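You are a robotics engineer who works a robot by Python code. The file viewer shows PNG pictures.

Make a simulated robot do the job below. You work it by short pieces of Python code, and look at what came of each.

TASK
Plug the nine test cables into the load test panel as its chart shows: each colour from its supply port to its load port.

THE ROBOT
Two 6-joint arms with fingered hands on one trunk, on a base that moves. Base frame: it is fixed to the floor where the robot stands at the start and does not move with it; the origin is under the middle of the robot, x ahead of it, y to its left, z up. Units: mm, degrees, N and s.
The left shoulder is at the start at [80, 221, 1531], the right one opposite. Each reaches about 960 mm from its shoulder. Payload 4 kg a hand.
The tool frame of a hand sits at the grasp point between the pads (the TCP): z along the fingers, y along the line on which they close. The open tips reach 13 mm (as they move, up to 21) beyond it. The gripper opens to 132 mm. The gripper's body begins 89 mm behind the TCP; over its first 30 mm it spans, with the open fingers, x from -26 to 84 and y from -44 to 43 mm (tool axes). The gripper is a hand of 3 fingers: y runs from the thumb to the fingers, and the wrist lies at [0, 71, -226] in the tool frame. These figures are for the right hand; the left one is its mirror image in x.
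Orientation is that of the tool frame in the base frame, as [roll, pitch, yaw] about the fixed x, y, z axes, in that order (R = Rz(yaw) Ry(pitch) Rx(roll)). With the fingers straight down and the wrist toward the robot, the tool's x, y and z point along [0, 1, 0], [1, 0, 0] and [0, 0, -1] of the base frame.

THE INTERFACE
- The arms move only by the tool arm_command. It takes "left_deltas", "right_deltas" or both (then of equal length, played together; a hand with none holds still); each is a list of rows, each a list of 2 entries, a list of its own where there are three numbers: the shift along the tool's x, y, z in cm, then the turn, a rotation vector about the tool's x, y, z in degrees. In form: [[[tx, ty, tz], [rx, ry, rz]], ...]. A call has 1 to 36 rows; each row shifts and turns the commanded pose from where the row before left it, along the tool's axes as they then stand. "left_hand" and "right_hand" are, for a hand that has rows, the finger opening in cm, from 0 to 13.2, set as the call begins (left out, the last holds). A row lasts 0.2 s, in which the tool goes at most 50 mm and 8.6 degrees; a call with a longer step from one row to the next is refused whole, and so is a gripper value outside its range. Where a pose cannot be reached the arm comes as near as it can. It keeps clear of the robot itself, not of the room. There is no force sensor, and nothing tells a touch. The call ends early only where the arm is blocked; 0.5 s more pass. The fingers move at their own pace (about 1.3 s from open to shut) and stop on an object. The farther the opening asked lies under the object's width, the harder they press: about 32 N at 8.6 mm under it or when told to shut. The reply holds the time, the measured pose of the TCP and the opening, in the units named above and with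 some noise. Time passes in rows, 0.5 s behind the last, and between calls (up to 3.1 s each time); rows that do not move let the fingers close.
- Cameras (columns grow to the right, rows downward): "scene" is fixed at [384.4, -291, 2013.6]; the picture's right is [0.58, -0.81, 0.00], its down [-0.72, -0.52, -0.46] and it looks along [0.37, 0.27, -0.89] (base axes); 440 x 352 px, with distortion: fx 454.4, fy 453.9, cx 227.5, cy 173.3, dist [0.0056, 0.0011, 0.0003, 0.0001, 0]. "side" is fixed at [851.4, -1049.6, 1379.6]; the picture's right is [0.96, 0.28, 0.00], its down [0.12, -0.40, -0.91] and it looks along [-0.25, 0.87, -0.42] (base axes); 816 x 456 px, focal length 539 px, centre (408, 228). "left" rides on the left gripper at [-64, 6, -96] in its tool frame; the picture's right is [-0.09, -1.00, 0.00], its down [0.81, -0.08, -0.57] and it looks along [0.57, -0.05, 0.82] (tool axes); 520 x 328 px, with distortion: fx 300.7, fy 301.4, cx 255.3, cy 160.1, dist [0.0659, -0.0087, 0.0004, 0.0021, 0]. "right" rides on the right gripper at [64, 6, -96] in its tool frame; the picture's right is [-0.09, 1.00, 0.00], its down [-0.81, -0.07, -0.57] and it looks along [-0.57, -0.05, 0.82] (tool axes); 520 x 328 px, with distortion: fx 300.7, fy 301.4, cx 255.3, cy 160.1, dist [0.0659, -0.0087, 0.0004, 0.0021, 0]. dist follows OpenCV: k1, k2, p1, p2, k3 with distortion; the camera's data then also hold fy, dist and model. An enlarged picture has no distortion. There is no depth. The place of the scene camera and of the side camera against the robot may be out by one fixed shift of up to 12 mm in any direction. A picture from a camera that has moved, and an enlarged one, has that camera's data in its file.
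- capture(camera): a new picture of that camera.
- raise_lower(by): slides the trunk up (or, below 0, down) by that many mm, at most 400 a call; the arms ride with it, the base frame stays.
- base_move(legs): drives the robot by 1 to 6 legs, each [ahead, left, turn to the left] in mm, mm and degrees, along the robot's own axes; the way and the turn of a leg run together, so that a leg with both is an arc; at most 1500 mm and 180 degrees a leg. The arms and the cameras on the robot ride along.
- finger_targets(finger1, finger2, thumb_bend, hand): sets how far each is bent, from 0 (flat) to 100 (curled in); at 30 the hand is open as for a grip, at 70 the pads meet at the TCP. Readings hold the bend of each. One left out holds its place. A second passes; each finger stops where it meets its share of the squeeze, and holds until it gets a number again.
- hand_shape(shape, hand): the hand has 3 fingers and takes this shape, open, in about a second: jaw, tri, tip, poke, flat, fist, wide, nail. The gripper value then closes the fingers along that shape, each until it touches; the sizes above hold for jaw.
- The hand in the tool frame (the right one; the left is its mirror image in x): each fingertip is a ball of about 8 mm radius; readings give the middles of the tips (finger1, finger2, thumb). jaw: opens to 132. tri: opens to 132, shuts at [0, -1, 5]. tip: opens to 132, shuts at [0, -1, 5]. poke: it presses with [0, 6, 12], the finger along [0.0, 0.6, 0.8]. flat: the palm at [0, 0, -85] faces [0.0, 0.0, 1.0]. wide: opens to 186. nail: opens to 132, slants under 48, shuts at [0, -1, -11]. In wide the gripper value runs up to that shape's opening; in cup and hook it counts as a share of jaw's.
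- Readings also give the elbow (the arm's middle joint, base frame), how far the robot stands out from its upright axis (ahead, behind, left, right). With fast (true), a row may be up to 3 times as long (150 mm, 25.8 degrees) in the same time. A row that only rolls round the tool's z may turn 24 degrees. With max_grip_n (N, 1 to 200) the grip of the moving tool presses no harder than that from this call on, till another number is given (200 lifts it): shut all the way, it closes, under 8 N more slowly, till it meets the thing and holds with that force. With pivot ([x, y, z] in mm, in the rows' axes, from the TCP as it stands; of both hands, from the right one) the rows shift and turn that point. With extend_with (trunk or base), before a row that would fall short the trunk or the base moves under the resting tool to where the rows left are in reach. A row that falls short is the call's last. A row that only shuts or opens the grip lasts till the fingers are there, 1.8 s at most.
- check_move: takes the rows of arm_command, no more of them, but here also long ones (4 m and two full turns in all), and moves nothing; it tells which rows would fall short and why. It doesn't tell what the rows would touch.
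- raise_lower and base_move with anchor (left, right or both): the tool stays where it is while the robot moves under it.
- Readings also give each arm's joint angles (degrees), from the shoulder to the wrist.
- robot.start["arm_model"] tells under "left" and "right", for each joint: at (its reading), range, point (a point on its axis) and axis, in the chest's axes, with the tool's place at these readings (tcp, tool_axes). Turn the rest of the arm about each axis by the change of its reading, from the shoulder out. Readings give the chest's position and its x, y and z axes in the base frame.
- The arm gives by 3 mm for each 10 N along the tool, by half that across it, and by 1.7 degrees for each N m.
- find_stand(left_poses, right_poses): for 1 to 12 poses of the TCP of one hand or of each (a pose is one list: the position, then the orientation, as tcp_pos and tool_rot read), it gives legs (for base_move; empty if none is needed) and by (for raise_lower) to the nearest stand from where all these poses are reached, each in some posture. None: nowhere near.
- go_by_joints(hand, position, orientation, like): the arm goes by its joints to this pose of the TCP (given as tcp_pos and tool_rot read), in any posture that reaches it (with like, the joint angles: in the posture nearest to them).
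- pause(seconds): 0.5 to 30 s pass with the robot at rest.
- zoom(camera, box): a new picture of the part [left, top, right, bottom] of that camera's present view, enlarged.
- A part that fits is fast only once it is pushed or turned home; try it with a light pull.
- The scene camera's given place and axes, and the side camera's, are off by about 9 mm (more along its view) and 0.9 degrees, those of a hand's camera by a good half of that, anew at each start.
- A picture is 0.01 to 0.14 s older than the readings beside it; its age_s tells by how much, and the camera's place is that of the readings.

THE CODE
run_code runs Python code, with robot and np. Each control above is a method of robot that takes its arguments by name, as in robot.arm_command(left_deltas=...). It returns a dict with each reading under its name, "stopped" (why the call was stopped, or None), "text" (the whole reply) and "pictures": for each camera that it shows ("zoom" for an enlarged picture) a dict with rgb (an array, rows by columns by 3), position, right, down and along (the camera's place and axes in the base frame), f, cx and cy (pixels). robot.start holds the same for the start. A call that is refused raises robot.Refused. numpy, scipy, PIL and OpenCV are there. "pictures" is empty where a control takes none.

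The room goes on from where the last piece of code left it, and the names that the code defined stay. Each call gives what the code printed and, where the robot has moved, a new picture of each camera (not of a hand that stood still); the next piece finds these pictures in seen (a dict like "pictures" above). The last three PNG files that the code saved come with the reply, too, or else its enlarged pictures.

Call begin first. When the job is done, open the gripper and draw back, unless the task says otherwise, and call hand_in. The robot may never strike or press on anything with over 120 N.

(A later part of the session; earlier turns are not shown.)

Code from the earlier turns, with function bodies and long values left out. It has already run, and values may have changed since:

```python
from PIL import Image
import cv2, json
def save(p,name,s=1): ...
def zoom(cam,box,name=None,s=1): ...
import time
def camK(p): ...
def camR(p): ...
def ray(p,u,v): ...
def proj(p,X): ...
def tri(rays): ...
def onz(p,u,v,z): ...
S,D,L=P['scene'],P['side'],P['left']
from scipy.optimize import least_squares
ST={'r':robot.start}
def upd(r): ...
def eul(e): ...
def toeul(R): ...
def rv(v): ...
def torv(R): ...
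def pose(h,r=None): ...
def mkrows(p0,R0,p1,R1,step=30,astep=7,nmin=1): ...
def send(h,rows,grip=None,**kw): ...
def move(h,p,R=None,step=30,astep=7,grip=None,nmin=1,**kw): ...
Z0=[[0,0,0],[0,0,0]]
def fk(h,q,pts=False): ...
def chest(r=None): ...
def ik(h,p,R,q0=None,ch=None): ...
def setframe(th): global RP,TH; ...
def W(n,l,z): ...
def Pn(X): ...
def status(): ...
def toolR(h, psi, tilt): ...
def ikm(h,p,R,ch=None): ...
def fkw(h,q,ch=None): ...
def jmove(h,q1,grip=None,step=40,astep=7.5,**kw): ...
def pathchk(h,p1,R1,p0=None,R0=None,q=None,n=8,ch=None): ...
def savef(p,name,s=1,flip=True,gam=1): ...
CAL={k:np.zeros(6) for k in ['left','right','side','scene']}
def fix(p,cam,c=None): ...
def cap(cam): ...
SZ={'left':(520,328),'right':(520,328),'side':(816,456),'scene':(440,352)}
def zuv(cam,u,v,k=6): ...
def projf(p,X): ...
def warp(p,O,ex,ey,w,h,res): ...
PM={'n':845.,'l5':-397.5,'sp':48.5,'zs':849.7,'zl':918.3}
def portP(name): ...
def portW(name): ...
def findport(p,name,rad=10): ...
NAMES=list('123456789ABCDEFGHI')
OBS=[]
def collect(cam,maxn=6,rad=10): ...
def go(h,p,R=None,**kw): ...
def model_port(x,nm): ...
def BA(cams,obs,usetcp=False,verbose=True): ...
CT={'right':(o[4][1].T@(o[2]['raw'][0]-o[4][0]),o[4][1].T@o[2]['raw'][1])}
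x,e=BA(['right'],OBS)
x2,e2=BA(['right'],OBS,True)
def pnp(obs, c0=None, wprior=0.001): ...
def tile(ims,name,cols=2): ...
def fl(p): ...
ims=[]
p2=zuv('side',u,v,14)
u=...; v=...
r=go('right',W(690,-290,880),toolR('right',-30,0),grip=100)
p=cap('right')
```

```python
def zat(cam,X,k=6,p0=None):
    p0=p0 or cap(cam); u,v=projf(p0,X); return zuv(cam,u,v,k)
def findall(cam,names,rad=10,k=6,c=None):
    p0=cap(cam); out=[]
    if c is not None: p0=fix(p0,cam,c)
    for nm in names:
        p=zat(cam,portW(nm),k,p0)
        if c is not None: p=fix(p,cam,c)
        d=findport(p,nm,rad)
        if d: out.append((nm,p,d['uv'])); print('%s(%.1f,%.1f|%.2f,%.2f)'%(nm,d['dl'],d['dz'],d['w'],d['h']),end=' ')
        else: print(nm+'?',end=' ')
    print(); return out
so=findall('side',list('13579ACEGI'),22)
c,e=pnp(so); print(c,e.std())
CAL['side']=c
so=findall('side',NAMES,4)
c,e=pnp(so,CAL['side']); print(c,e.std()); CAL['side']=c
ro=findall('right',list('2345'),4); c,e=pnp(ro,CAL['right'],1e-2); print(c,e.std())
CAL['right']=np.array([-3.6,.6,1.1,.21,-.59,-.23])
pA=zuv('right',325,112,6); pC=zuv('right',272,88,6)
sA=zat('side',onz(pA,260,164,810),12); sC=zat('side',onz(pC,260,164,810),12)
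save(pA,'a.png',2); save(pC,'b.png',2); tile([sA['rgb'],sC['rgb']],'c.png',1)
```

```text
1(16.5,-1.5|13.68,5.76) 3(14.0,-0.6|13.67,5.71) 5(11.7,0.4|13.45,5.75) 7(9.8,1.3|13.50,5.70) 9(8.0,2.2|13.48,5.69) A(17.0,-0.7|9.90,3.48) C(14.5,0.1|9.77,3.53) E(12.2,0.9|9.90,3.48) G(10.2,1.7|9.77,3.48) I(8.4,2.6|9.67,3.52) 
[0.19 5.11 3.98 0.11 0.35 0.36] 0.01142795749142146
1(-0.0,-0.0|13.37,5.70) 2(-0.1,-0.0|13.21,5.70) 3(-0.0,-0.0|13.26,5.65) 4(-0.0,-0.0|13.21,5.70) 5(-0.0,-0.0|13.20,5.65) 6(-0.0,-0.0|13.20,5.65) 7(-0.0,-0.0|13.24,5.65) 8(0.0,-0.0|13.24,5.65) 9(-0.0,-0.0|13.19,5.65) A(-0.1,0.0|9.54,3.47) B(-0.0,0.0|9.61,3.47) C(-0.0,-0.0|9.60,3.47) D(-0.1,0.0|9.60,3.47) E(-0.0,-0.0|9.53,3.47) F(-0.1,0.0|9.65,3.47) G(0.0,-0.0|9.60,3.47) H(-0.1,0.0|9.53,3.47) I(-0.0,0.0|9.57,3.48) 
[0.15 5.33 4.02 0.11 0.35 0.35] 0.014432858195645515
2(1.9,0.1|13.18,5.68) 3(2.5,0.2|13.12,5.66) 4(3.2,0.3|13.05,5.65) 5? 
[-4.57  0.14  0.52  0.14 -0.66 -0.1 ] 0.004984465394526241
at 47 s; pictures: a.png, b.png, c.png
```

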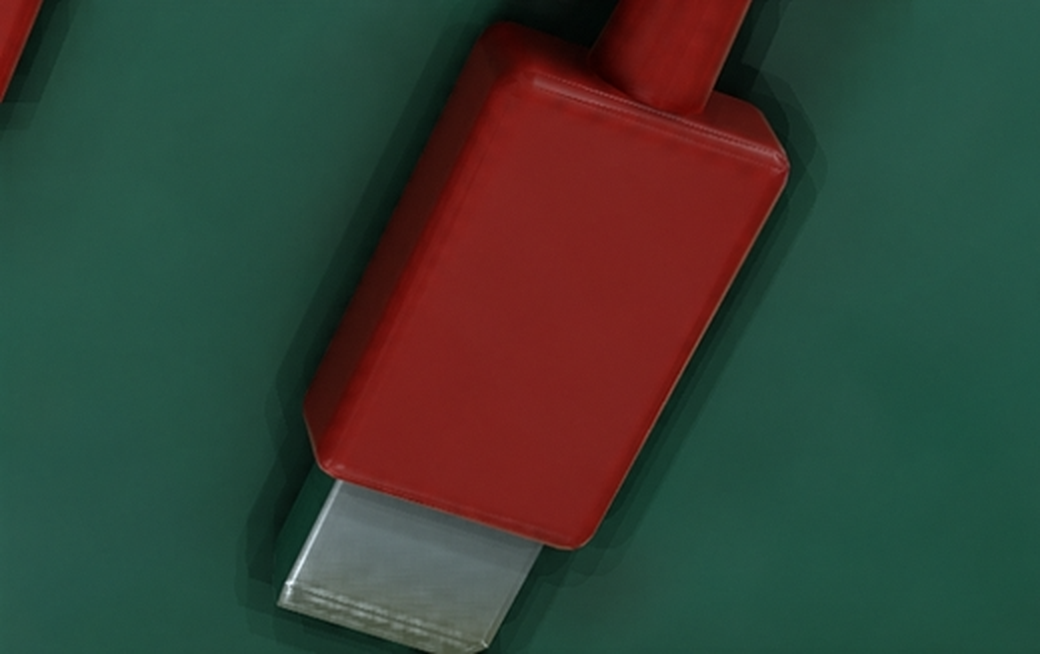

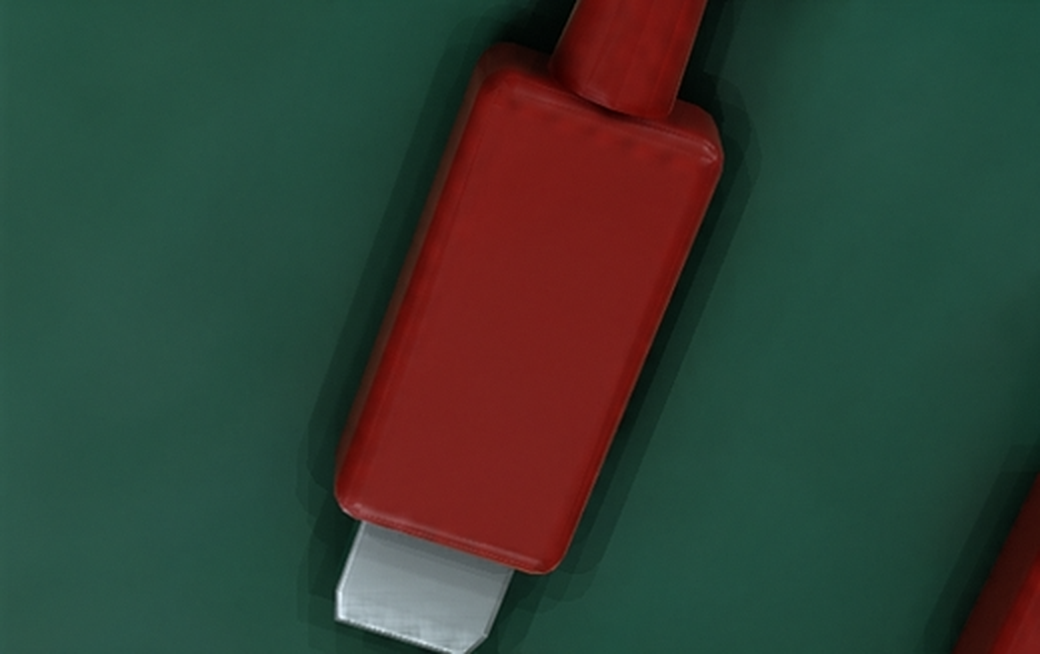

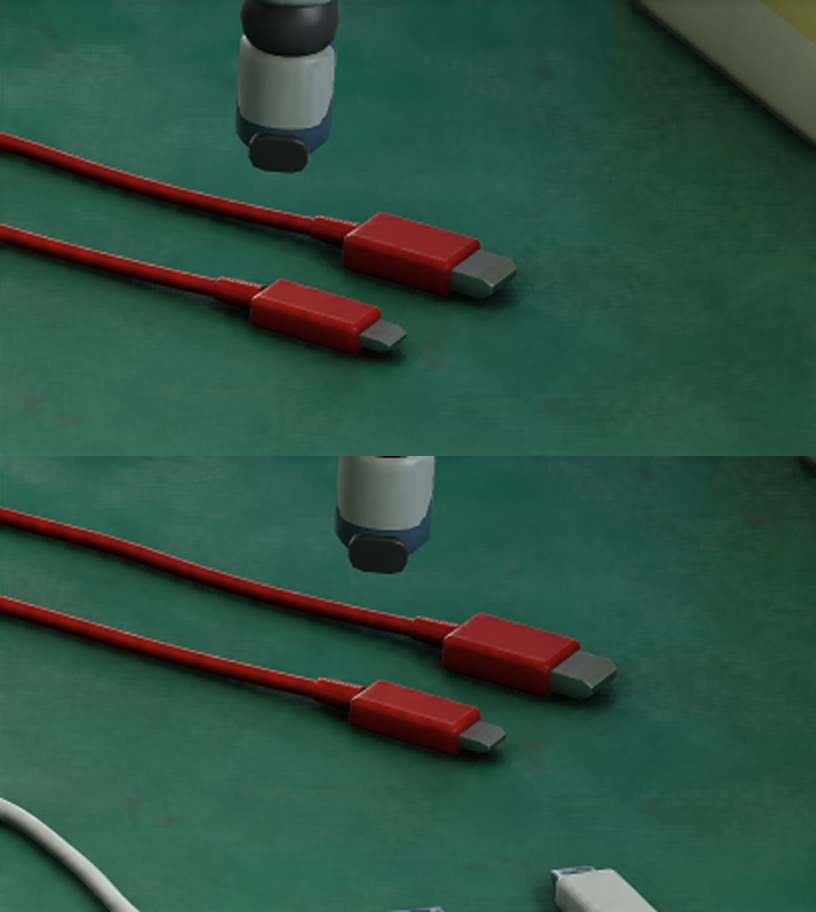

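```python
from scipy.ndimage import map_coordinates, gaussian_filter1d
DIM={'A':dict(L=26.,W=16.,H=8.,r=1.2,T=12.,w=12.,h=4.5,tl=3.,dy=1.2,dz=1.2,RL=11.,r1=3.,r2=2.3),
     'C':dict(L=26.,W=12.,H=7.,r=1.2,T=8.,w=8.3,h=2.4,tl=2.5,dy=1.2,dz=.7,RL=11.,r1=3.,r2=2.3)}
_d=np.array([[np.cos(a)*np.cos(b),np.sin(a)*np.cos(b),np.sin(b)] for a in np.radians([0,30,60,90]) for b in np.radians([0,30,60])]+[[0,0,1]])
_sg=np.array([[a,b,c] for a in(-1,1) for b in(-1,1) for c in(-1,1)],float)
def parts(d):
    hb=np.array([d['L'],d['W'],d['H']])/2-d['r']
    body=(_sg[:,None,:]*(hb+d['r']*_d[None])).reshape(-1,3)-[d['L']/2,0,0]
    tip=np.array([[x,sy*y,sz*z] for x,y,z in [(0,d['w']/2,d['h']/2),(d['T']-d['tl'],d['w']/2,d['h']/2),(d['T'],d['w']/2-d['dy'],d['h']/2-d['dz'])] for sy in(-1,1) for sz in(-1,1)])
    an=np.arange(16)*np.pi/8
    rel=np.array([[x,r*np.cos(a),r*np.sin(a)] for x,r in [(-d['L'],d['r1']),(-d['L']-d['RL'],d['r2'])] for a in an])
    return [body,tip,rel]
def hull(p,V):
    uv=projf(p,V); i=cv2.convexHull(uv.astype(np.float32),returnPoints=False)[:,0]; H=uv[i]
    e=np.roll(H,-1,0)-H; ln=np.linalg.norm(e,axis=1); k=ln>1e-4; H,e,ln,i=H[k],e[k],ln[k],i[k]
    n=np.stack([e[:,1],-e[:,0]],1)/ln[:,None]
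    if ((H-H.mean(0))*n).sum()<0: n=-n
    return H,n,i
def sdist(hl,pts):
    H,n,_=hl; return (pts@n.T-(H*n).sum(1)).max(1)
def hidden_by(hl,V,p,X,uv,m=0):
    # points X hidden by convex part V (checked by marching along the ray)
    return sdist(hl,uv)<m
def samples(p,T,d,occ=None,ds=.7):
    pos,R=T; PV=[V@R.T+pos for V in parts(d)]; HL=[hull(p,V) for V in PV]; mmpx=((pos-p['position'])@p['along'])/p['f']
    cl=R.T@(p['position']-pos); out=[]
    for j in range(3):
        H,n,i=HL[j]; X=PV[j][i]; H2=np.roll(H,-1,0); X2=np.roll(X,-1,0); ln=np.linalg.norm(H2-H,axis=1)*mmpx; cs=np.r_[0,np.cumsum(ln)]
        s=np.arange(ds/2,cs[-1],ds); k=np.searchsorted(cs,s)-1; t=((s-cs[k])/ln[k])[:,None]
        uv=H[k]*(1-t)+H2[k]*t; XX=X[k]*(1-t)+X2[k]*t; nn=n[k]; ok=np.ones(len(s),bool); xl=((XX-pos)@R)[:,0]
        if j==0:
            if cl[0]>0: ok&=sdist(HL[1],uv)>.4/mmpx
            if cl[0]<-d['L']: ok&=sdist(HL[2],uv)>.4/mmpx
        if j==1:
            ok&=xl>.3
            if cl[0]<=0: ok&=sdist(HL[0],uv)>.4/mmpx
        if j==2: ok&=(xl<-d['L']-.5)&(xl>-d['L']-d['RL']+.5)&(sdist(HL[0],uv)>.4/mmpx)
        h,w=p['rgb'].shape[:2]; ok&=(uv[:,0]>3)&(uv[:,1]>3)&(uv[:,0]<w-4)&(uv[:,1]<h-4)
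        if occ is not None: ok&=~occ(p,XX)
        out.append((uv[ok],nn[ok],XX[ok]))
    return out,mmpx
def feat(p):
    if '_f' not in p:
        a=np.asarray(p['rgb']).astype(np.float32); l=np.log(a+12); m=l.mean(2,keepdims=True)
        p['_f']=cv2.GaussianBlur(np.concatenate([(l-m)*1.6,m*.9],2),(0,0),.8)
    return p['_f']
def profiles(p,uv,nn,rng,mmpx,half=.25):
    F=feat(p); st=min(1.,max(.5,.06/mmpx)) if mmpx>.06 else .06/mmpx
    s=np.arange(-int(rng/mmpx/st)-4,int(rng/mmpx/st)+5)*st; tt=np.stack([-nn[:,1],nn[:,0]],1); acc=0
    for o in (-half,0,half):
        q=(uv[:,None]+nn[:,None]*s[None,:,None]+tt[:,None]*o/mmpx).astype(np.float32)
        acc=acc+cv2.remap(F,q[...,0],q[...,1],cv2.INTER_LINEAR,borderMode=cv2.BORDER_REPLICATE)/3
    sg=max(.08/mmpx,1.0 if p.get('cam')!='side' else p['f']/3230)/st
    g=np.linalg.norm(gaussian_filter1d(acc,sg,axis=1,order=1),axis=2)*sg*2.5
    return s,g,acc
def measure(p,T,d,rng,occ=None):
    S_,mmpx=samples(p,T,d,occ); out=[]
    for j,(uv,nn,X) in enumerate(S_):
        if len(uv)==0: out.append((np.zeros((0,2)),np.zeros(0))); continue
        s,g,_=profiles(p,uv,nn,rng,mmpx)
        pk=np.zeros_like(g,bool); pk[:,1:-1]=(g[:,1:-1]>=g[:,:-2])&(g[:,1:-1]>g[:,2:])
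        sc=g*pk*np.exp(-.5*(s*mmpx/(rng*.7))**2); k=np.clip(sc.argmax(1),1,len(s)-2); ii=np.arange(len(k))
        a,b,c=g[ii,k-1],g[ii,k],g[ii,k+1]; off=np.clip(.5*(a-c)/np.minimum(a-2*b+c,-1e-9),-1,1)
        w=np.clip(sc[ii,k]/.25,0,1); out.append((uv+nn*(s[k]+off*(s[1]-s[0]))[:,None],w))
    return out,mmpx
def fitplug(pics,T,d,rngs=(2.5,1.5,.8,.5),free=(),occ=None,prior=(.02,.01),flat=False):
    pos,R=np.array(T[0],float),T[1].copy(); d=dict(d); pos0,R0=pos.copy(),R.copy()
    for rng in rngs:
        M=[measure(p,(pos,R),d,rng,occ) for p in pics]; d0=dict(d); P0=parts(d)
        def f(x):
            dd=dict(d0)
            for k,v in zip(free,x[6:]): dd[k]=d0[k]+v
            Rn=R@rv(x[3:6]); pn=pos+x[:3]; PV=[V@Rn.T+pn for V in (parts(dd) if free else P0)]; o=[]
            for p,(m,mmpx) in zip(pics,M):
                for j in range(3):
                    if len(m[j][0]): o.append(sdist(hull(p,PV[j]),m[j][0])*mmpx*m[j][1]*(1,1.3,.6)[j])
            o.append((pn-pos0)*prior[0]); o.append(torv(R0.T@Rn)*prior[1]); o.append(x[6:]*.1)
            if flat: o.append(Rn[2,:2]*57*flat)
            return np.concatenate(o)
        s=least_squares(f,np.zeros(6+len(free)),loss='cauchy',f_scale=max(.1,rng*.2),diff_step=None,x_scale=1,max_nfev=25,jac=lambda x:numjac(f,x))
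        x=s.x; pos=pos+x[:3]; R=R@rv(x[3:6])
        for k,v in zip(free,x[6:]): d[k]=d0[k]+v
    q=[]
    for p in pics:
        m,mmpx=measure(p,(pos,R),d,.6,occ); PV=[V@R.T+pos for V in parts(d)]
        q.append([(int((((abs(sdist(hull(p,PV[j]),m[j][0]))*mmpx)<.2)&(m[j][1]>.3)).sum()),len(m[j][0])) if len(m[j][0]) else (0,0) for j in range(3)])
    return (pos,R),d,q
def numjac(f,x,h=.01):
    f0=f(x); return np.stack([(f(x+h*np.eye(len(x))[i])-f0)/h for i in range(len(x))],1)
def overlay(p,T,d,occ=None,s=1,flip=None,gam=.7,marks=()):
    a=(255*(np.asarray(p['rgb'])/255.)**gam).astype(np.uint8)
    if s!=1: a=cv2.resize(a,None,fx=s,fy=s,interpolation=cv2.INTER_CUBIC)
    a=np.ascontiguousarray(a)
    if T is not None:
        S_,_=samples(p,T,d,occ,.6)
        for (uv,nn,X),c in zip(S_,[(255,255,0),(255,0,255),(0,255,255)]):
            for u in uv: cv2.circle(a,tuple(int(round(v*16)) for v in (u+.5)*s-.5),14,c,-1,cv2.LINE_AA,4)
    for X in marks:
        u=projf(p,X); cv2.drawMarker(a,tuple(int(round(v)) for v in (u+.5)*s-.5),(0,255,0),cv2.MARKER_CROSS,9,1)
    if flip is None: flip=p.get('cam')=='right'
    return a[::-1,::-1] if flip else a
def plugT(front,back):
    x=(front-back);x[2]=0;x/=np.linalg.norm(x); z=np.array([0,0,1.]); return front,np.array([x,np.cross(z,x),z]).T
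def desc(T):
    R=RP.T@T[1]; return 'pos %s yaw %.1f pitch(up+) %.1f roll %.1f'%(Pn(T[0]),np.degrees(np.arctan2(R[1,0],R[0,0])),np.degrees(np.arcsin(R[2,0])),np.degrees(np.arctan2(R[2,1],R[2,2])))
print(Pn(tri([ray(pA,450/2,510/2),ray(sA,465,251)])[0]),Pn(tri([ray(pC,450/2,547/2),ray(sA,370,320)])[0]))
pA=fix(pA,'right',c);pC=fix(pC,'right',c)
print(tri([ray(pA,450/2,510/2),ray(sA,465,251)]),Pn(tri([ray(pA,450/2,510/2),ray(sA,465,251)])[0]))
pA2=fix(zuv('right',322,112,4),'right',c); pC2=fix(zuv('right',274,85,4),'right',c)
TA=plugT(onz(pA,225,255,812.8),onz(pA,328,55,812.8)); TA=(TA[0]-[0,0,4],TA[1])
TC=plugT(onz(pC,225,273,811.8),onz(pC,305,53,811.8)); TC=(TC[0]-[0,0,3.5],TC[1])
t0=time.time()
FR=['L','W','H','r','T','w','h','tl','dy','dz','r1','r2']
TA,dA,q=fitplug([pA,pA2,sA],TA,DIM['A'],(3,2,1.2,.8,.5,.4),FR); print(desc(TA),{k:round(v,2) for k,v in dA.items()},q)
TC,dC,q=fitplug([pC,pC2,sC],TC,DIM['C'],(3,2,1.2,.8,.5,.4),FR); print(desc(TC),{k:round(v,2) for k,v in dC.items()},q,time.time()-t0)
tile([overlay(pA2,TA,dA),overlay(pC2,TC,dC),overlay(sA,TA,dA,s=2)[310:638,580:1100],overlay(sC,TC,dC,s=2)[350:678,560:1080]],'a.png')
```

```text
[ 737.57 -277.17  807.21] [ 707.43 -296.87  805.31]
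(array([771.68, 157.47, 807.52]), [np.float64(0.3257494351415573), np.float64(0.32574943514128935)]) [ 736.9  -277.96  807.52]
pos [ 736.71 -278.68  805.21] yaw -52.2 pitch(up+) -3.8 roll 2.8 {'L': np.float64(28.17), 'W': np.float64(17.02), 'H': np.float64(4.11), 'r': np.float64(2.84), 'T': np.float64(8.26), 'w': np.float64(13.03), 'h': np.float64(1.02), 'tl': np.float64(11.08), 'dy': np.float64(0.27), 'dz': np.float64(1.61), 'RL': 11.0, 'r1': np.float64(3.09), 'r2': np.float64(1.59)} [[(81, 104), (27, 31), (3, 3)], [(90, 114), (29, 38), (22, 29)], [(44, 90), (23, 36), (6, 24)]]
pos [ 703.56 -296.21  810.22] yaw -53.6 pitch(up+) -0.6 roll -0.0 {'L': np.float64(23.05), 'W': np.float64(11.96), 'H': np.float64(6.55), 'r': np.float64(1.51), 'T': np.float64(4.81), 'w': np.float64(6.74), 'h': np.float64(8.46), 'tl': np.float64(0.36), 'dy': np.float64(0.67), 'dz': np.float64(0.77), 'RL': 11.0, 'r1': np.float64(3.14), 'r2': np.float64(2.3)} [[(91, 91), (13, 17), (9, 9)], [(91, 91), (16, 22), (28, 30)], [(44, 75), (16, 27), (0, 24)]] 9.50051760673523
at 47 s; pictures: a.png
```

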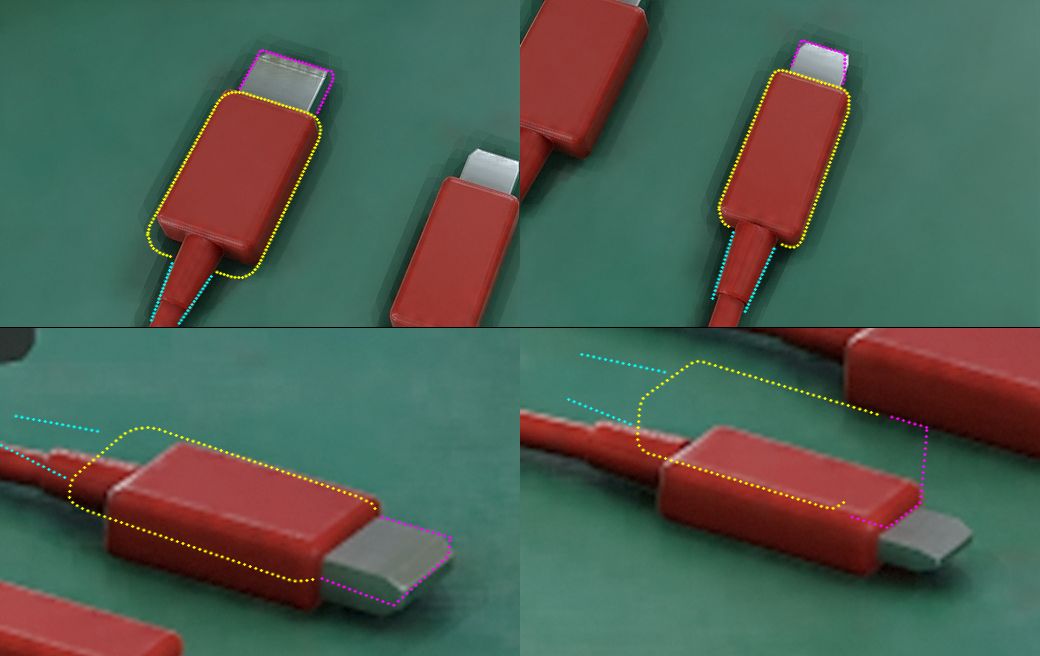

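```python
ZT=799.7
DIM['A']['L']=24;DIM['C']['L']=24;DIM['C']['H']=6.5;DIM['C']['T']=7
TA=plugT(onz(pA,225,255,ZT+8),onz(pA,328,55,ZT+8)); TA=(TA[0]-[0,0,4],TA[1])
TC=plugT(onz(pC,225,273,ZT+6.5),onz(pC,305,53,ZT+6.5)); TC=(TC[0]-[0,0,3.25],TC[1])
TA,dA,q=fitplug([pA,pA2,sA],TA,DIM['A'],(1.5,1),[]); TA,dA,q=fitplug([pA,pA2,sA],TA,dA,(1.2,.8,.5,.4),FR); print(desc(TA),{k:round(float(v),2) for k,v in dA.items()},q)
TC,dC,q=fitplug([pC,pC2,sC],TC,DIM['C'],(1.5,1),[]); TC,dC,q=fitplug([pC,pC2,sC],TC,dC,(1.2,.8,.5,.4),FR); print(desc(TC),{k:round(float(v),2) for k,v in dC.items()},q)
tile([overlay(pA2,TA,dA),overlay(pC2,TC,dC),overlay(sA,TA,dA,s=2)[310:638,580:1100],overlay(sC,TC,dC,s=2)[350:678,560:1080]],'a.png')
```

```text
pos [ 736.89 -278.26  803.91] yaw -53.7 pitch(up+) -0.0 roll -0.8 {'L': 23.97, 'W': 16.05, 'H': 7.95, 'r': 1.56, 'T': 11.75, 'w': 11.88, 'h': 4.68, 'tl': 5.06, 'dy': 2.31, 'dz': 0.64, 'RL': 11.0, 'r1': 3.2, 'r2': 2.3} [[(107, 107), (19, 24), (9, 9)], [(107, 107), (30, 41), (28, 29)], [(75, 86), (25, 42), (18, 23)]]
pos [ 706.34 -297.95  803.32] yaw -53.6 pitch(up+) -0.0 roll -0.3 {'L': 24.06, 'W': 12.51, 'H': 6.64, 'r': 1.59, 'T': 6.6, 'w': 7.98, 'h': 2.76, 'tl': 1.75, 'dy': 0.45, 'dz': 1.38, 'RL': 11.0, 'r1': 3.27, 'r2': 2.28} [[(95, 95), (20, 20), (9, 9)], [(95, 95), (24, 24), (30, 31)], [(76, 83), (20, 24), (2, 23)]]
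at 47 s; pictures: a.png
```

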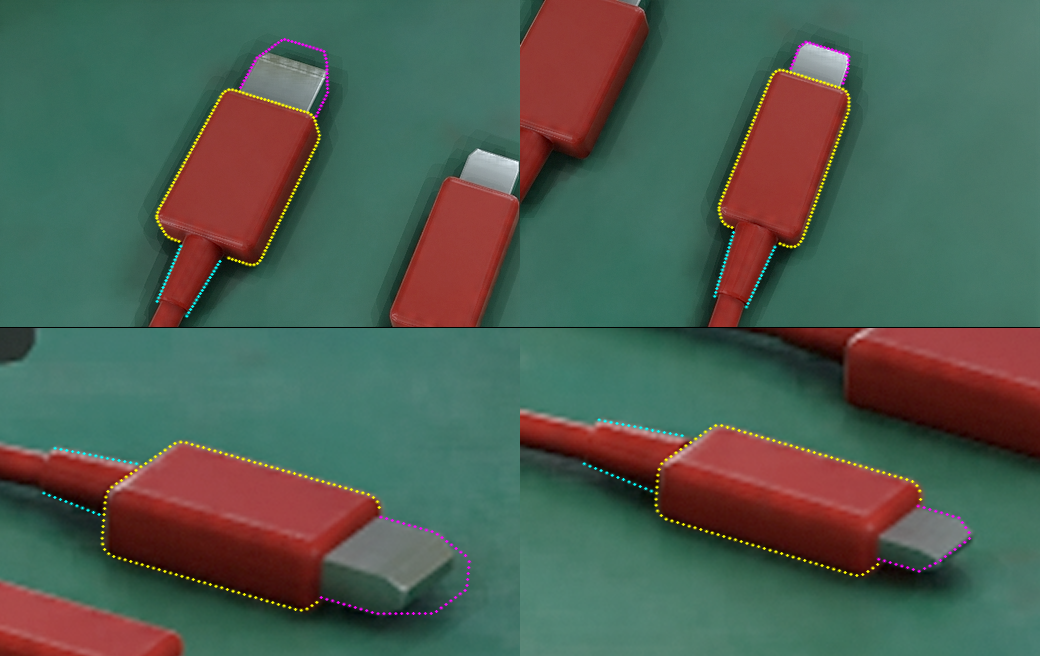

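```python
ZT=800.0
DIM['A'].update(L=24,W=16,H=8,r=1.5,T=9,w=12,h=4.5,tl=2,dy=.8,dz=1.2,RL=12,r1=3.1,r2=2.3)
DIM['C'].update(L=24,W=12.5,H=6.5,r=1.5,T=6.5,w=8.3,h=2.5,tl=2,dy=.8,dz=.8,RL=12,r1=3.1,r2=2.3)
FR=['T','tl','dy','dz']
TA,dA,q=fitplug([pA,pA2,sA],TA,DIM['A'],(.8,.5,.4),FR); print(desc(TA),{k:round(float(v),2) for k,v in dA.items()},q)
TC,dC,q=fitplug([pC,pC2,sC],TC,DIM['C'],(.8,.5,.4),FR); print(desc(TC),{k:round(float(v),2) for k,v in dC.items()},q)
tile([overlay(pA2,TA,dA,s=2)[60:388,330:850],overlay(pC2,TC,dC,s=2)[60:388,330:850],overlay(sA,TA,dA,s=3)[640:968,1150:1670],overlay(sC,TC,dC,s=3)[680:1008,1150:1670]],'a.png')
```

```text
pos [ 736.93 -278.27  803.86] yaw -53.6 pitch(up+) -0.1 roll -0.9 {'L': 24.0, 'W': 16.0, 'H': 8.0, 'r': 1.5, 'T': 8.77, 'w': 12.0, 'h': 4.5, 'tl': 1.63, 'dy': 0.74, 'dz': 0.86, 'RL': 12.0, 'r1': 3.1, 'r2': 2.3} [[(107, 107), (28, 30), (9, 9)], [(107, 107), (33, 36), (29, 33)], [(78, 87), (31, 35), (17, 25)]]
pos [ 706.29 -297.95  803.32] yaw -53.7 pitch(up+) -0.1 roll 0.2 {'L': 24.0, 'W': 12.5, 'H': 6.5, 'r': 1.5, 'T': 6.22, 'w': 8.3, 'h': 2.5, 'tl': 1.86, 'dy': 0.57, 'dz': 0.37, 'RL': 12.0, 'r1': 3.1, 'r2': 2.3} [[(96, 96), (16, 20), (10, 10)], [(96, 96), (20, 24), (30, 34)], [(75, 83), (19, 25), (3, 26)]]
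at 47 s; pictures: a.png
```

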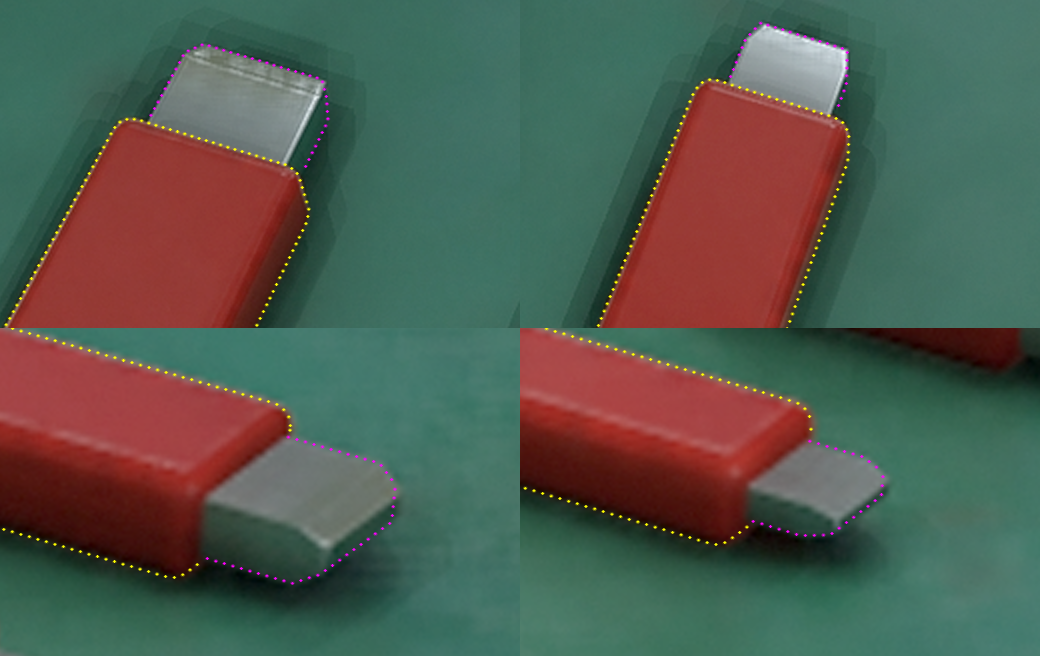

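```python
DIM['A'].update(T=8.8,tl=1.7,dy=.75,dz=.9); DIM['C'].update(T=6.3,tl=1.8,dy=.6,dz=.5)
cs=Pn(cap('side')['position']); X=np.array([660,-520,860.]); v=cs-X; psi=np.degrees(np.arctan2(v[1],v[0])); el=np.degrees(np.arcsin(v[2]/np.linalg.norm(v))); print(psi,el)
for a in [(psi,el),(psi+180,-el)]: print(pathchk('right',RP@X,toolR('right',*a)))
```

```text
-121.2708858361559 28.12201459345332
(array([   6.59,   38.99,    0.  ,   20.78,   -5.18, -107.08,   33.56]), np.float64(11.289778842108905))
(array([  -0.92,    7.61,    0.  ,   70.85,  -47.11,  -59.81, -142.5 ]), np.float64(3.7683718089283045e-11))
at 47 s; pictures: none, as the robot has not moved
```

```python
X=np.array([660,-520,880.])
r=go('right',W(660,-450,900),toolR('right',10,0)); r=go('right',RP@X,toolR('right',psi+180,-el))
def grid(im,a,b,step=10,col=(255,255,0)):
    im=np.ascontiguousarray(im)
    for v in np.arange(np.ceil(a[0]/step)*step,a[-1],step):
        x=int(round((v-a[0])/(a[1]-a[0]))); im[::4,x]=col; cv2.putText(im,'%d'%v,(x+2,10),0,.35,col,1)
    for v in np.arange(np.ceil(b[0]/step)*step,b[-1],step):
        y=int(round((v-b[0])/(b[1]-b[0]))); im[y,::4]=col; cv2.putText(im,'%d'%v,(0,y-2),0,.35,col,1)
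    return im
ims=[]
for sh,g in [('nail',44),('nail',28),('nail',14),('tip',28),('tip',14)]:
    r=upd(robot.hand_shape(shape=sh,hand='right')); r=send('right',[Z0,Z0,Z0],grip=g); print(sh,g,r['right_fingertips'],r['right_bend'],r['right_grip_width'])
    tp,tR=pose('right'); p=zat('side',tp+tR@[0,0,-20],5.5)
    im,a,b=warp(p,tp+tR@[0,0,-20],tR[:,1],tR[:,2],170,80,.25); im=(255*(im/255.)**.7).astype(np.uint8); ims.append(grid(im,a,b-20))
tile(ims,'a.png',2)
```

```text
nail 44 [[12.4, 30.7, -10.9], [-11.3, 30.1, -10.8], [0.1, -30.2, -11.8]] [61.0, 61.0, 48.0] 44.1
nail 28 [[12.0, 22.0, -11.0], [-11.5, 21.9, -11.2], [-0.1, -23.0, -11.9]] [67.0, 67.0, 48.0] 27.2
nail 14 [[11.5, 15.2, -11.2], [-11.4, 14.6, -11.5], [0.1, -15.2, -11.7]] [71.0, 71.0, 52.0] 14.0
tip 28 [[12.1, 21.2, 5.0], [-11.9, 20.8, 4.7], [-0.2, -22.9, 3.4]] [62.0, 62.0, 61.0] 27.9
tip 14 [[11.5, 15.1, 5.0], [-11.9, 14.4, 4.7], [-0.1, -15.9, 3.7]] [66.0, 66.0, 66.0] 13.6
at 69 s; pictures: scene, right, side, a.png
```

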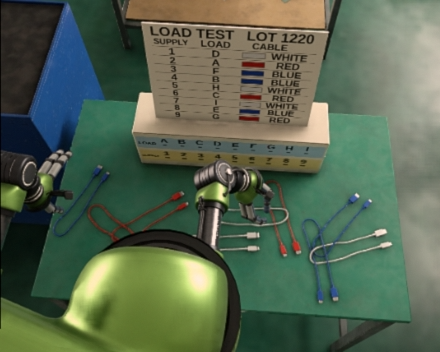

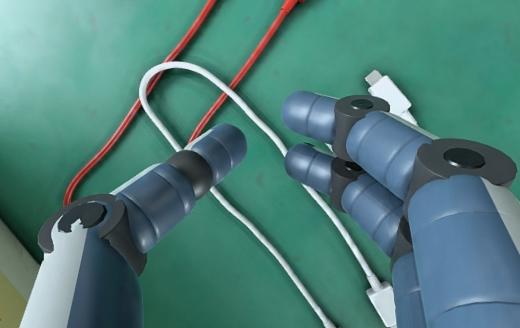

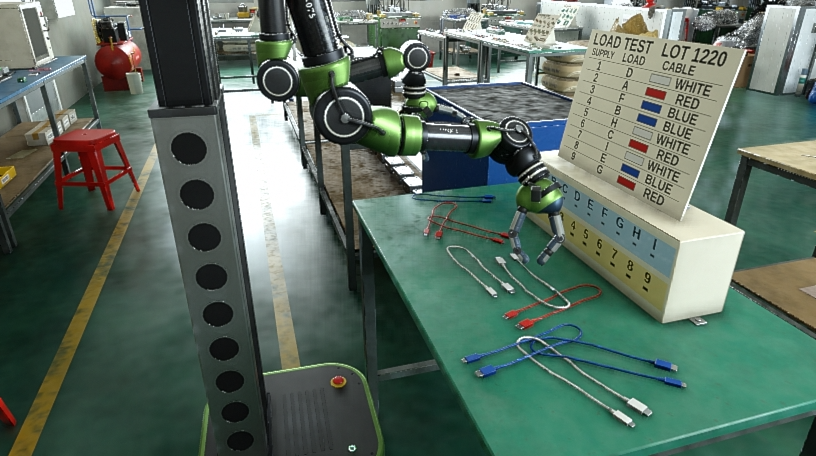

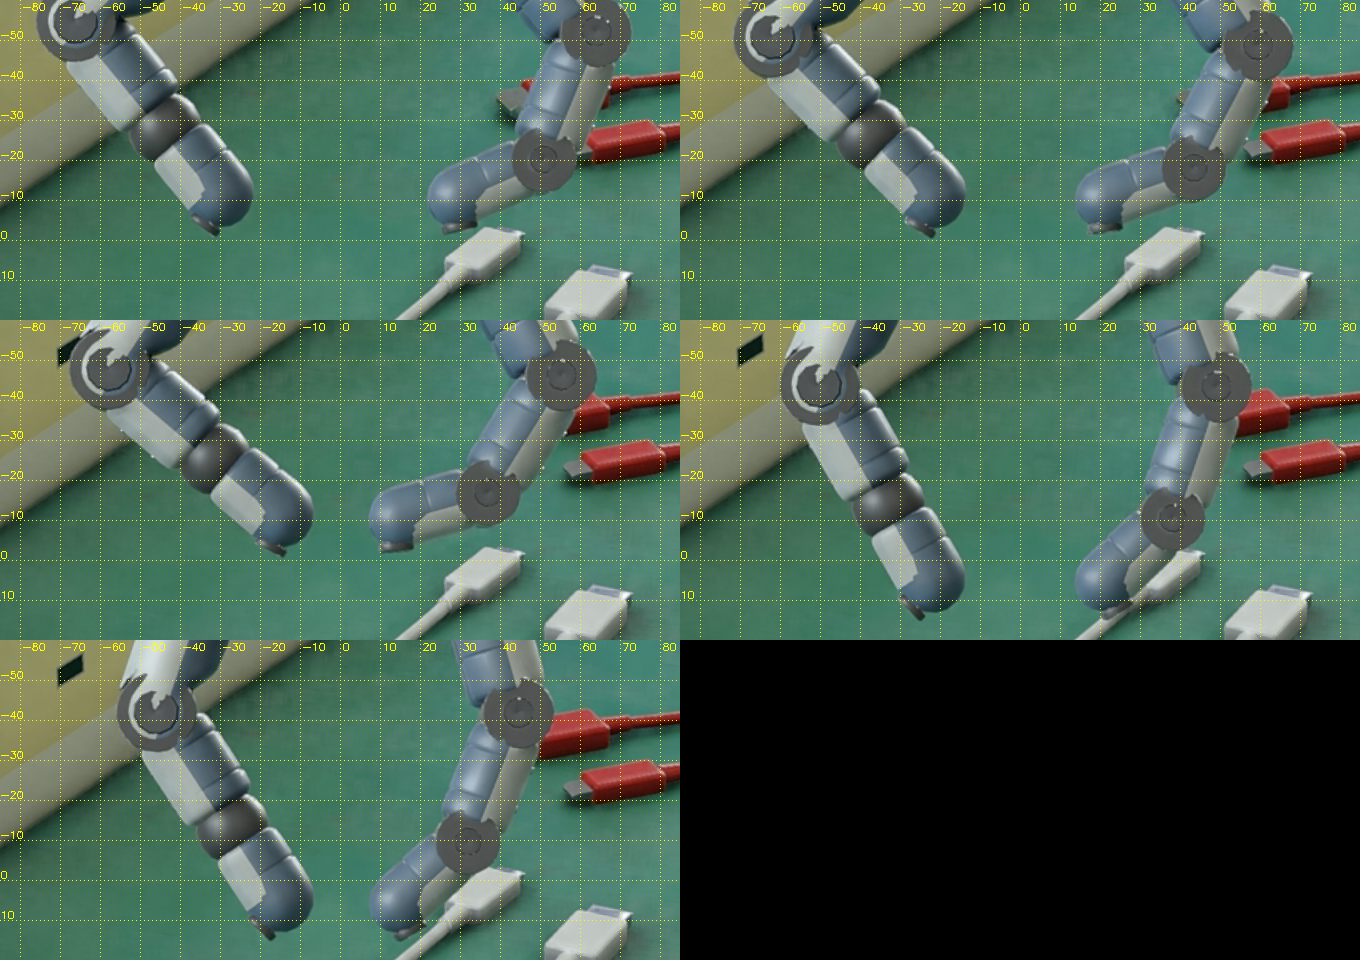

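```python
PM.update(n=836.0,l5=-432.5,zs=845.0,zl=915.0); ZT=800.1
c,e=pnp(so,CAL['side']); CAL['side']=c
CAL['right']=x2[6:12].copy()
def fixT(p,cam):
    if cam in CT:
        tp,tR=pose(cam); p=dict(p); p['raw']=(tp+tR@CT[cam][0],tR@CT[cam][1])
    return fix(p,cam)
def cap(cam): return fixT(robot.capture(camera=cam)['pictures'][cam],cam)
def zuv(cam,u,v,k=6):
    w,h=SZ[cam]; bw,bh=w/k,h/k
    l=min(max(u-bw/2,0),w-bw); t=min(max(v-bh/2,0),h-bh)
    return fixT(robot.zoom(camera=cam,box=[float(l),float(t),float(l+bw),float(t+bh)])['pictures']['zoom'],cam)
BASEP={}
def camnow(cam):
    if cam not in BASEP: BASEP[cam]={k:v for k,v in robot.capture(camera=cam)['pictures'][cam].items() if k!='rgb'}
    return fixT(BASEP[cam],cam) if cam!='left' or 'left' in CT else cap(cam)
def zat(cam,X,k=6,p0=None):
    p0=p0 or camnow(cam); u,v=projf(p0,X); return zuv(cam,u,v,k)
def capsules(h='right',tpose=None):
    r=ST['r']; tp,tR=tpose or pose(h); F=np.array(r[h+'_fingertips'],float); nail=F[0,2]<-3; out=[]
    for i in range(3):
        t=F[i]
        if i<2: a,b=(t+[0,21.5,-6],t+[0,39,-36]) if nail else (t+[0,17.5,-14.5],t+[0,29,-47])
        else: a,b=(t+[0,-16,-13.5],t+[0,-42,-37]) if nail else (t+[0,-11,-16],t+[0,-30,-46])
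        c=np.array([t[0],(15,15,-15)[i],-100.])
        for u,v,rr in [(t,a,8.),(a,b,9.5),(b,c,12)]: out.append((tp+tR@u,tp+tR@v,rr))
        out.append((tp+tR@(t+[0,0,7.5]),tp+tR@(t+[0,(3,3,-3)[i],7]),4.))
    out.append((tp+tR@[0,0,-112],tp+tR@[0,20,-150],30.))
    return out
def mkocc(caps,margin=.6):
    pts=[];rs=[]
    for a,b,r in caps:
        n=int(np.linalg.norm(b-a)/2.5)+2; pts+=list(a+(b-a)*np.linspace(0,1,n)[:,None]); rs+=[r]*n
    pts=np.array(pts);rs=np.array(rs)+margin
    def occ(p,X):
        o=p['position']; D=X-o; ln=np.linalg.norm(D,axis=1); D=D/ln[:,None]; t=np.clip(D@(pts-o).T,0,ln[:,None])
        d2=((pts-o)**2).sum(1)[None]-2*t*(D@(pts-o).T)+t*t
        return (d2<rs[None]**2).any(1)
    return occ
def drawballs(im,p,h='right',s=1):
    tp,tR=pose(h); im=np.ascontiguousarray(im)
    for t in ST['r'][h+'_fingertips']:
        X=tp+tR@np.array(t); v=X-p['position']; dd=np.linalg.norm(v); v/=dd; a=np.cross(v,[0,0,1]);a/=np.linalg.norm(a);b=np.cross(v,a)
        for an in np.arange(0,6.28,.2):
            u=projf(p,X+8*(a*np.cos(an)+b*np.sin(an)))*s; cv2.circle(im,(int(u[0]),int(u[1])),1,(255,255,0),-1)
    return im
r=go('right',W(680,-400,900),toolR('right',0,0))
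r=upd(robot.hand_shape(shape='tip',hand='right'))
TA=(TA[0]+W(-.3,-.5,.2),TA[1])
def grasp_pose(T,s=-20,zt=14.5,h=0):
    R=RP.T@T[1]; psi=np.degrees(np.arctan2(R[1,0],R[0,0])); Rt=toolR('right',psi,0)
    p=T[0]+T[1]@np.array([s,0,0]); p[2]=ZT+zt+h; return p,Rt
p,R=grasp_pose(TA,h=25); r=go('right',p,R,grip=25)
pc=zat('right',pose('right')[0],2); ps=zat('side',TA[0],6)
occ=mkocc(capsules())
T2,_,q=fitplug([pc],TA,DIM['A'],occ=occ,flat=1); print(desc(T2),q)
tile([drawballs(overlay(pc,T2,DIM['A'],occ,flip=False),pc)[::-1,::-1],drawballs(overlay(ps,TA,DIM['A'],occ),ps)],'a.png'); status()
```

```text
UNREACHABLE [-19.  45.   0.  12. -12. -94. -16.] 9.1
pos [ 736.63 -278.77  804.06] yaw -53.6 pitch(up+) -0.0 roll -0.0 [[(0, 0), (0, 0), (0, 0)]]
left [668.31   2.1  979.  ] [141.1, 0.2, 115.1] w 131.8 q [-5.3, -8.1, 0.0, 112.0, 0.2, -104.9, 0.4]
right [ 679.49 -400.13  899.5 ] [-179.9, -0.5, -147.7] w 116.9 q [-9.4, 9.7, 0.0, 79.6, -39.9, -94.4, -84.3]
base [233.2, -47.7, 29.9] chest [232.1, -44.4, 1530.1] t 72.9
at 73 s; pictures: scene, right, side, a.png
```

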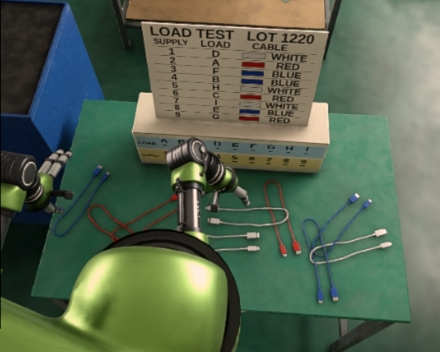

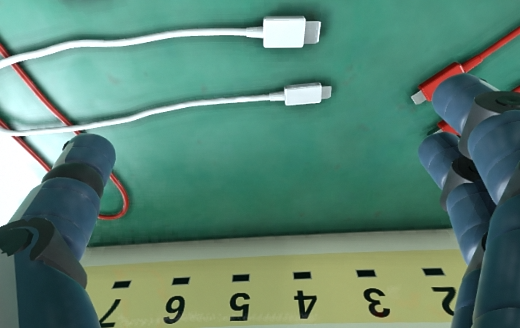

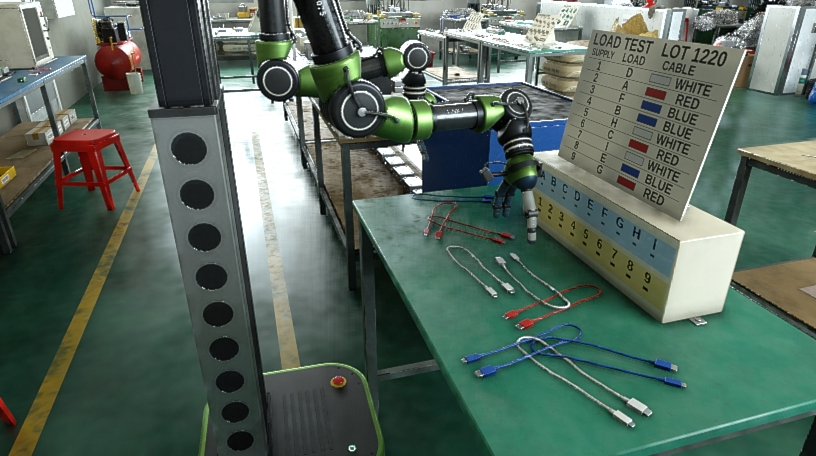

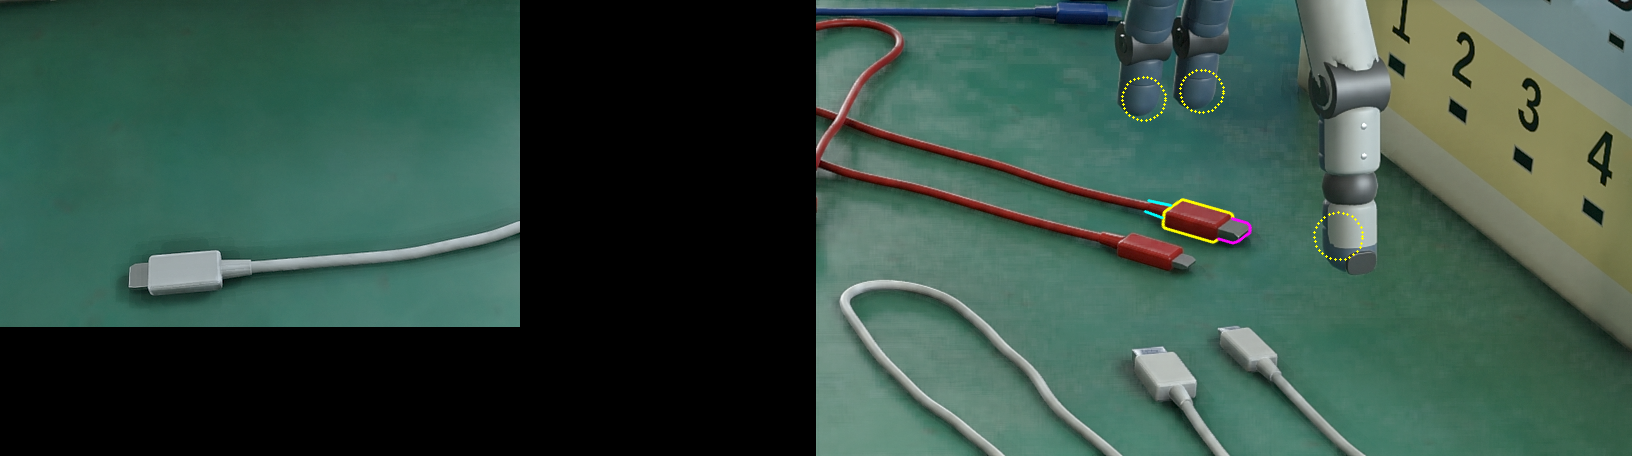

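```python
D=cap('side')
print('leg foot',Pn(onz(D,373,420,0)))
print('scene legs',Pn(onz(S,340/3,1003/3,0)),Pn(onz(S,1005/3,1052/3,0)))
print('base',Pn(np.r_[ST['r']['robot x, y, heading'][:2],0]))
for z in (250,300): print([Pn(onz(D,u,v,z)).round() for u,v in [(338,381),(345,366),(377,390),(383,440),(290,362)]])
p=zuv('side',330,340,2.2); save(p,'a.png')
```

```text
leg foot [443.56  41.55   0.  ]
scene legs [416.09  46.04   0.  ] [ 409.99 -882.47    0.  ]
base [ 171.91 -164.63    0.  ]
[array([326., -21., 250.]), array([360.,  43., 250.]), array([432., -95., 250.]), array([ 401., -289.,  250.]), array([193., 115., 250.])]
[array([319., -80., 300.]), array([351., -18., 300.]), array([ 420., -150.,  300.]), array([ 391., -335.,  300.]), array([191.,  50., 300.])]
at 73 s; pictures: a.png
```

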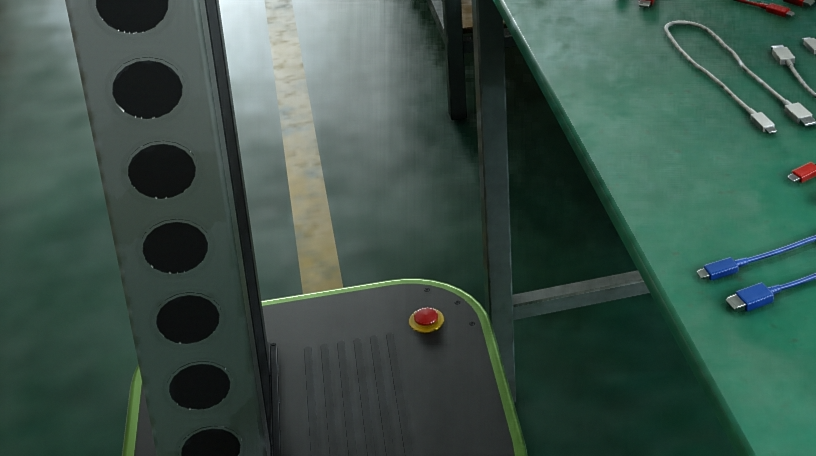

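```python
def wrist_ik(h,p,R,ch):
    # fast IK, first posture only
    q,e=ik(h,p,R,[0,25,0,55,-30,-90,-60] if h=='right' else [0,25,0,55,30,-90,60],ch)
    if e>.5:
        for q0 in ([0,25,0,55,30,-90,60],[0,25,0,55,0,-70,150],[0,25,0,55,-20,-70,-150]):
            q2,e2=ik(h,p,R,q0,ch)
            if e2<e: q,e=q2,e2
            if e<.5: break
    return q,e
def margin(q,e): return -e if e>.5 else min(q[3]-14,115-abs(q[5]),172-abs(q[6]))
def mkch(n,l,cz,hd=0): return (W(n,l,cz),RP@rv([0,0,hd]))
for (n,l) in [(172,-165),(200,-300),(280,-300)]:
  for cz in (1530,1480,1430,1380):
    ch=mkch(n,l,cz,-2.3)
    print(n,l,cz,'S',[round(margin(*wrist_ik('right',W(815,ll,855),toolR('right',0,4),ch))) for ll in (-232,-332,-432,-532,-632)],'L',[round(margin(*wrist_ik('right',W(815,ll,925),toolR('right',0,4),ch))) for ll in (-232,-332,-432,-532,-632)],'R1',round(margin(*wrist_ik('right',*grasp_pose(TA),ch))))
```

```text
172 -165 1530 S [-27, -8, 5, -2, -17] L [14, 27, 32, 36, 26] R1 -24
172 -165 1480 S [-3, 26, 32, 30, 17] L [17, 19, 24, 31, 40] R1 7
172 -165 1430 S [21, 22, 27, 34, 35] L [10, 13, 18, 25, 33] R1 -8
172 -165 1380 S [13, 15, 21, 27, 36] L [4, 7, 12, 19, 27] R1 -42
200 -300 1530 S [-52, -20, 12, 26, 27] L [-21, 22, 22, 27, 33] R1 -41
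200 -300 1480 S [-30, 12, 25, 30, 36] L [-2, 13, 15, 20, 27] R1 -16
200 -300 1430 S [-9, 16, 18, 22, 29] L [9, 6, 9, 14, 20] R1 3
200 -300 1380 S [13, 9, 11, 16, 23] L [2, 0, 3, 8, 15] R1 -24
280 -300 1530 S [-10, 23, 25, 31, 39] L [12, 11, 14, 21, 29] R1 -2
280 -300 1480 S [17, 14, 17, 24, 32] L [4, 4, 8, 15, 23] R1 0
280 -300 1430 S [7, 6, 10, 17, 25] L [-15, -11, 2, 9, 16] R1 -39
280 -300 1380 S [-2, 0, 4, 11, 19] L [-45, -39, -17, 3, 10] R1 -71
at 73 s; pictures: none, as the robot has not moved
```

```python
def trunk(cz,anchor=None):
    by=cz-ST['r']['chest position'][2]
    if abs(by)<3: return
    a={'anchor':anchor} if anchor else {}
    return upd(robot.raise_lower(by=float(by),**a))
p,R=grasp_pose(TA,h=25)
r=go('right',p+[0,0,60],R,grip=25); trunk(1478)
r=go('right',p,R,grip=25)
pc=zat('right',pose('right')[0],2); ps=zat('side',TA[0],8)
occ=mkocc(capsules())
T2,_,q=fitplug([pc],TA,DIM['A'],occ=occ,flat=1,prior=(np.array([.02,.02,3]),.01)); print(desc(T2),q)
tile([drawballs(overlay(pc,T2,DIM['A'],occ,flip=False),pc)[::-1,::-1],drawballs(overlay(ps,TA,DIM['A'],occ),ps)[64:392,148:668]],'a.png'); status()
```

```text
pos [ 737.14 -278.5   803.25] yaw -53.9 pitch(up+) -1.0 roll -0.0 [[(104, 105), (33, 33), (15, 30)]]
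left [669.28   3.26 926.3 ] [141.2, 0.1, 115.3] w 131.8 q [-5.3, -8.1, 0.0, 112.1, 0.2, -104.9, 0.4]
right [ 725.01 -263.11  837.6 ] [179.9, 0.2, 158.6] w 24.6 q [-19.2, 33.9, 0.0, 41.3, -13.5, -112.8, -20.3]
base [233.2, -47.7, 29.9] chest [231.7, -45.4, 1479.4] t 78.1
at 78 s; pictures: scene, right, left, side, a.png
```

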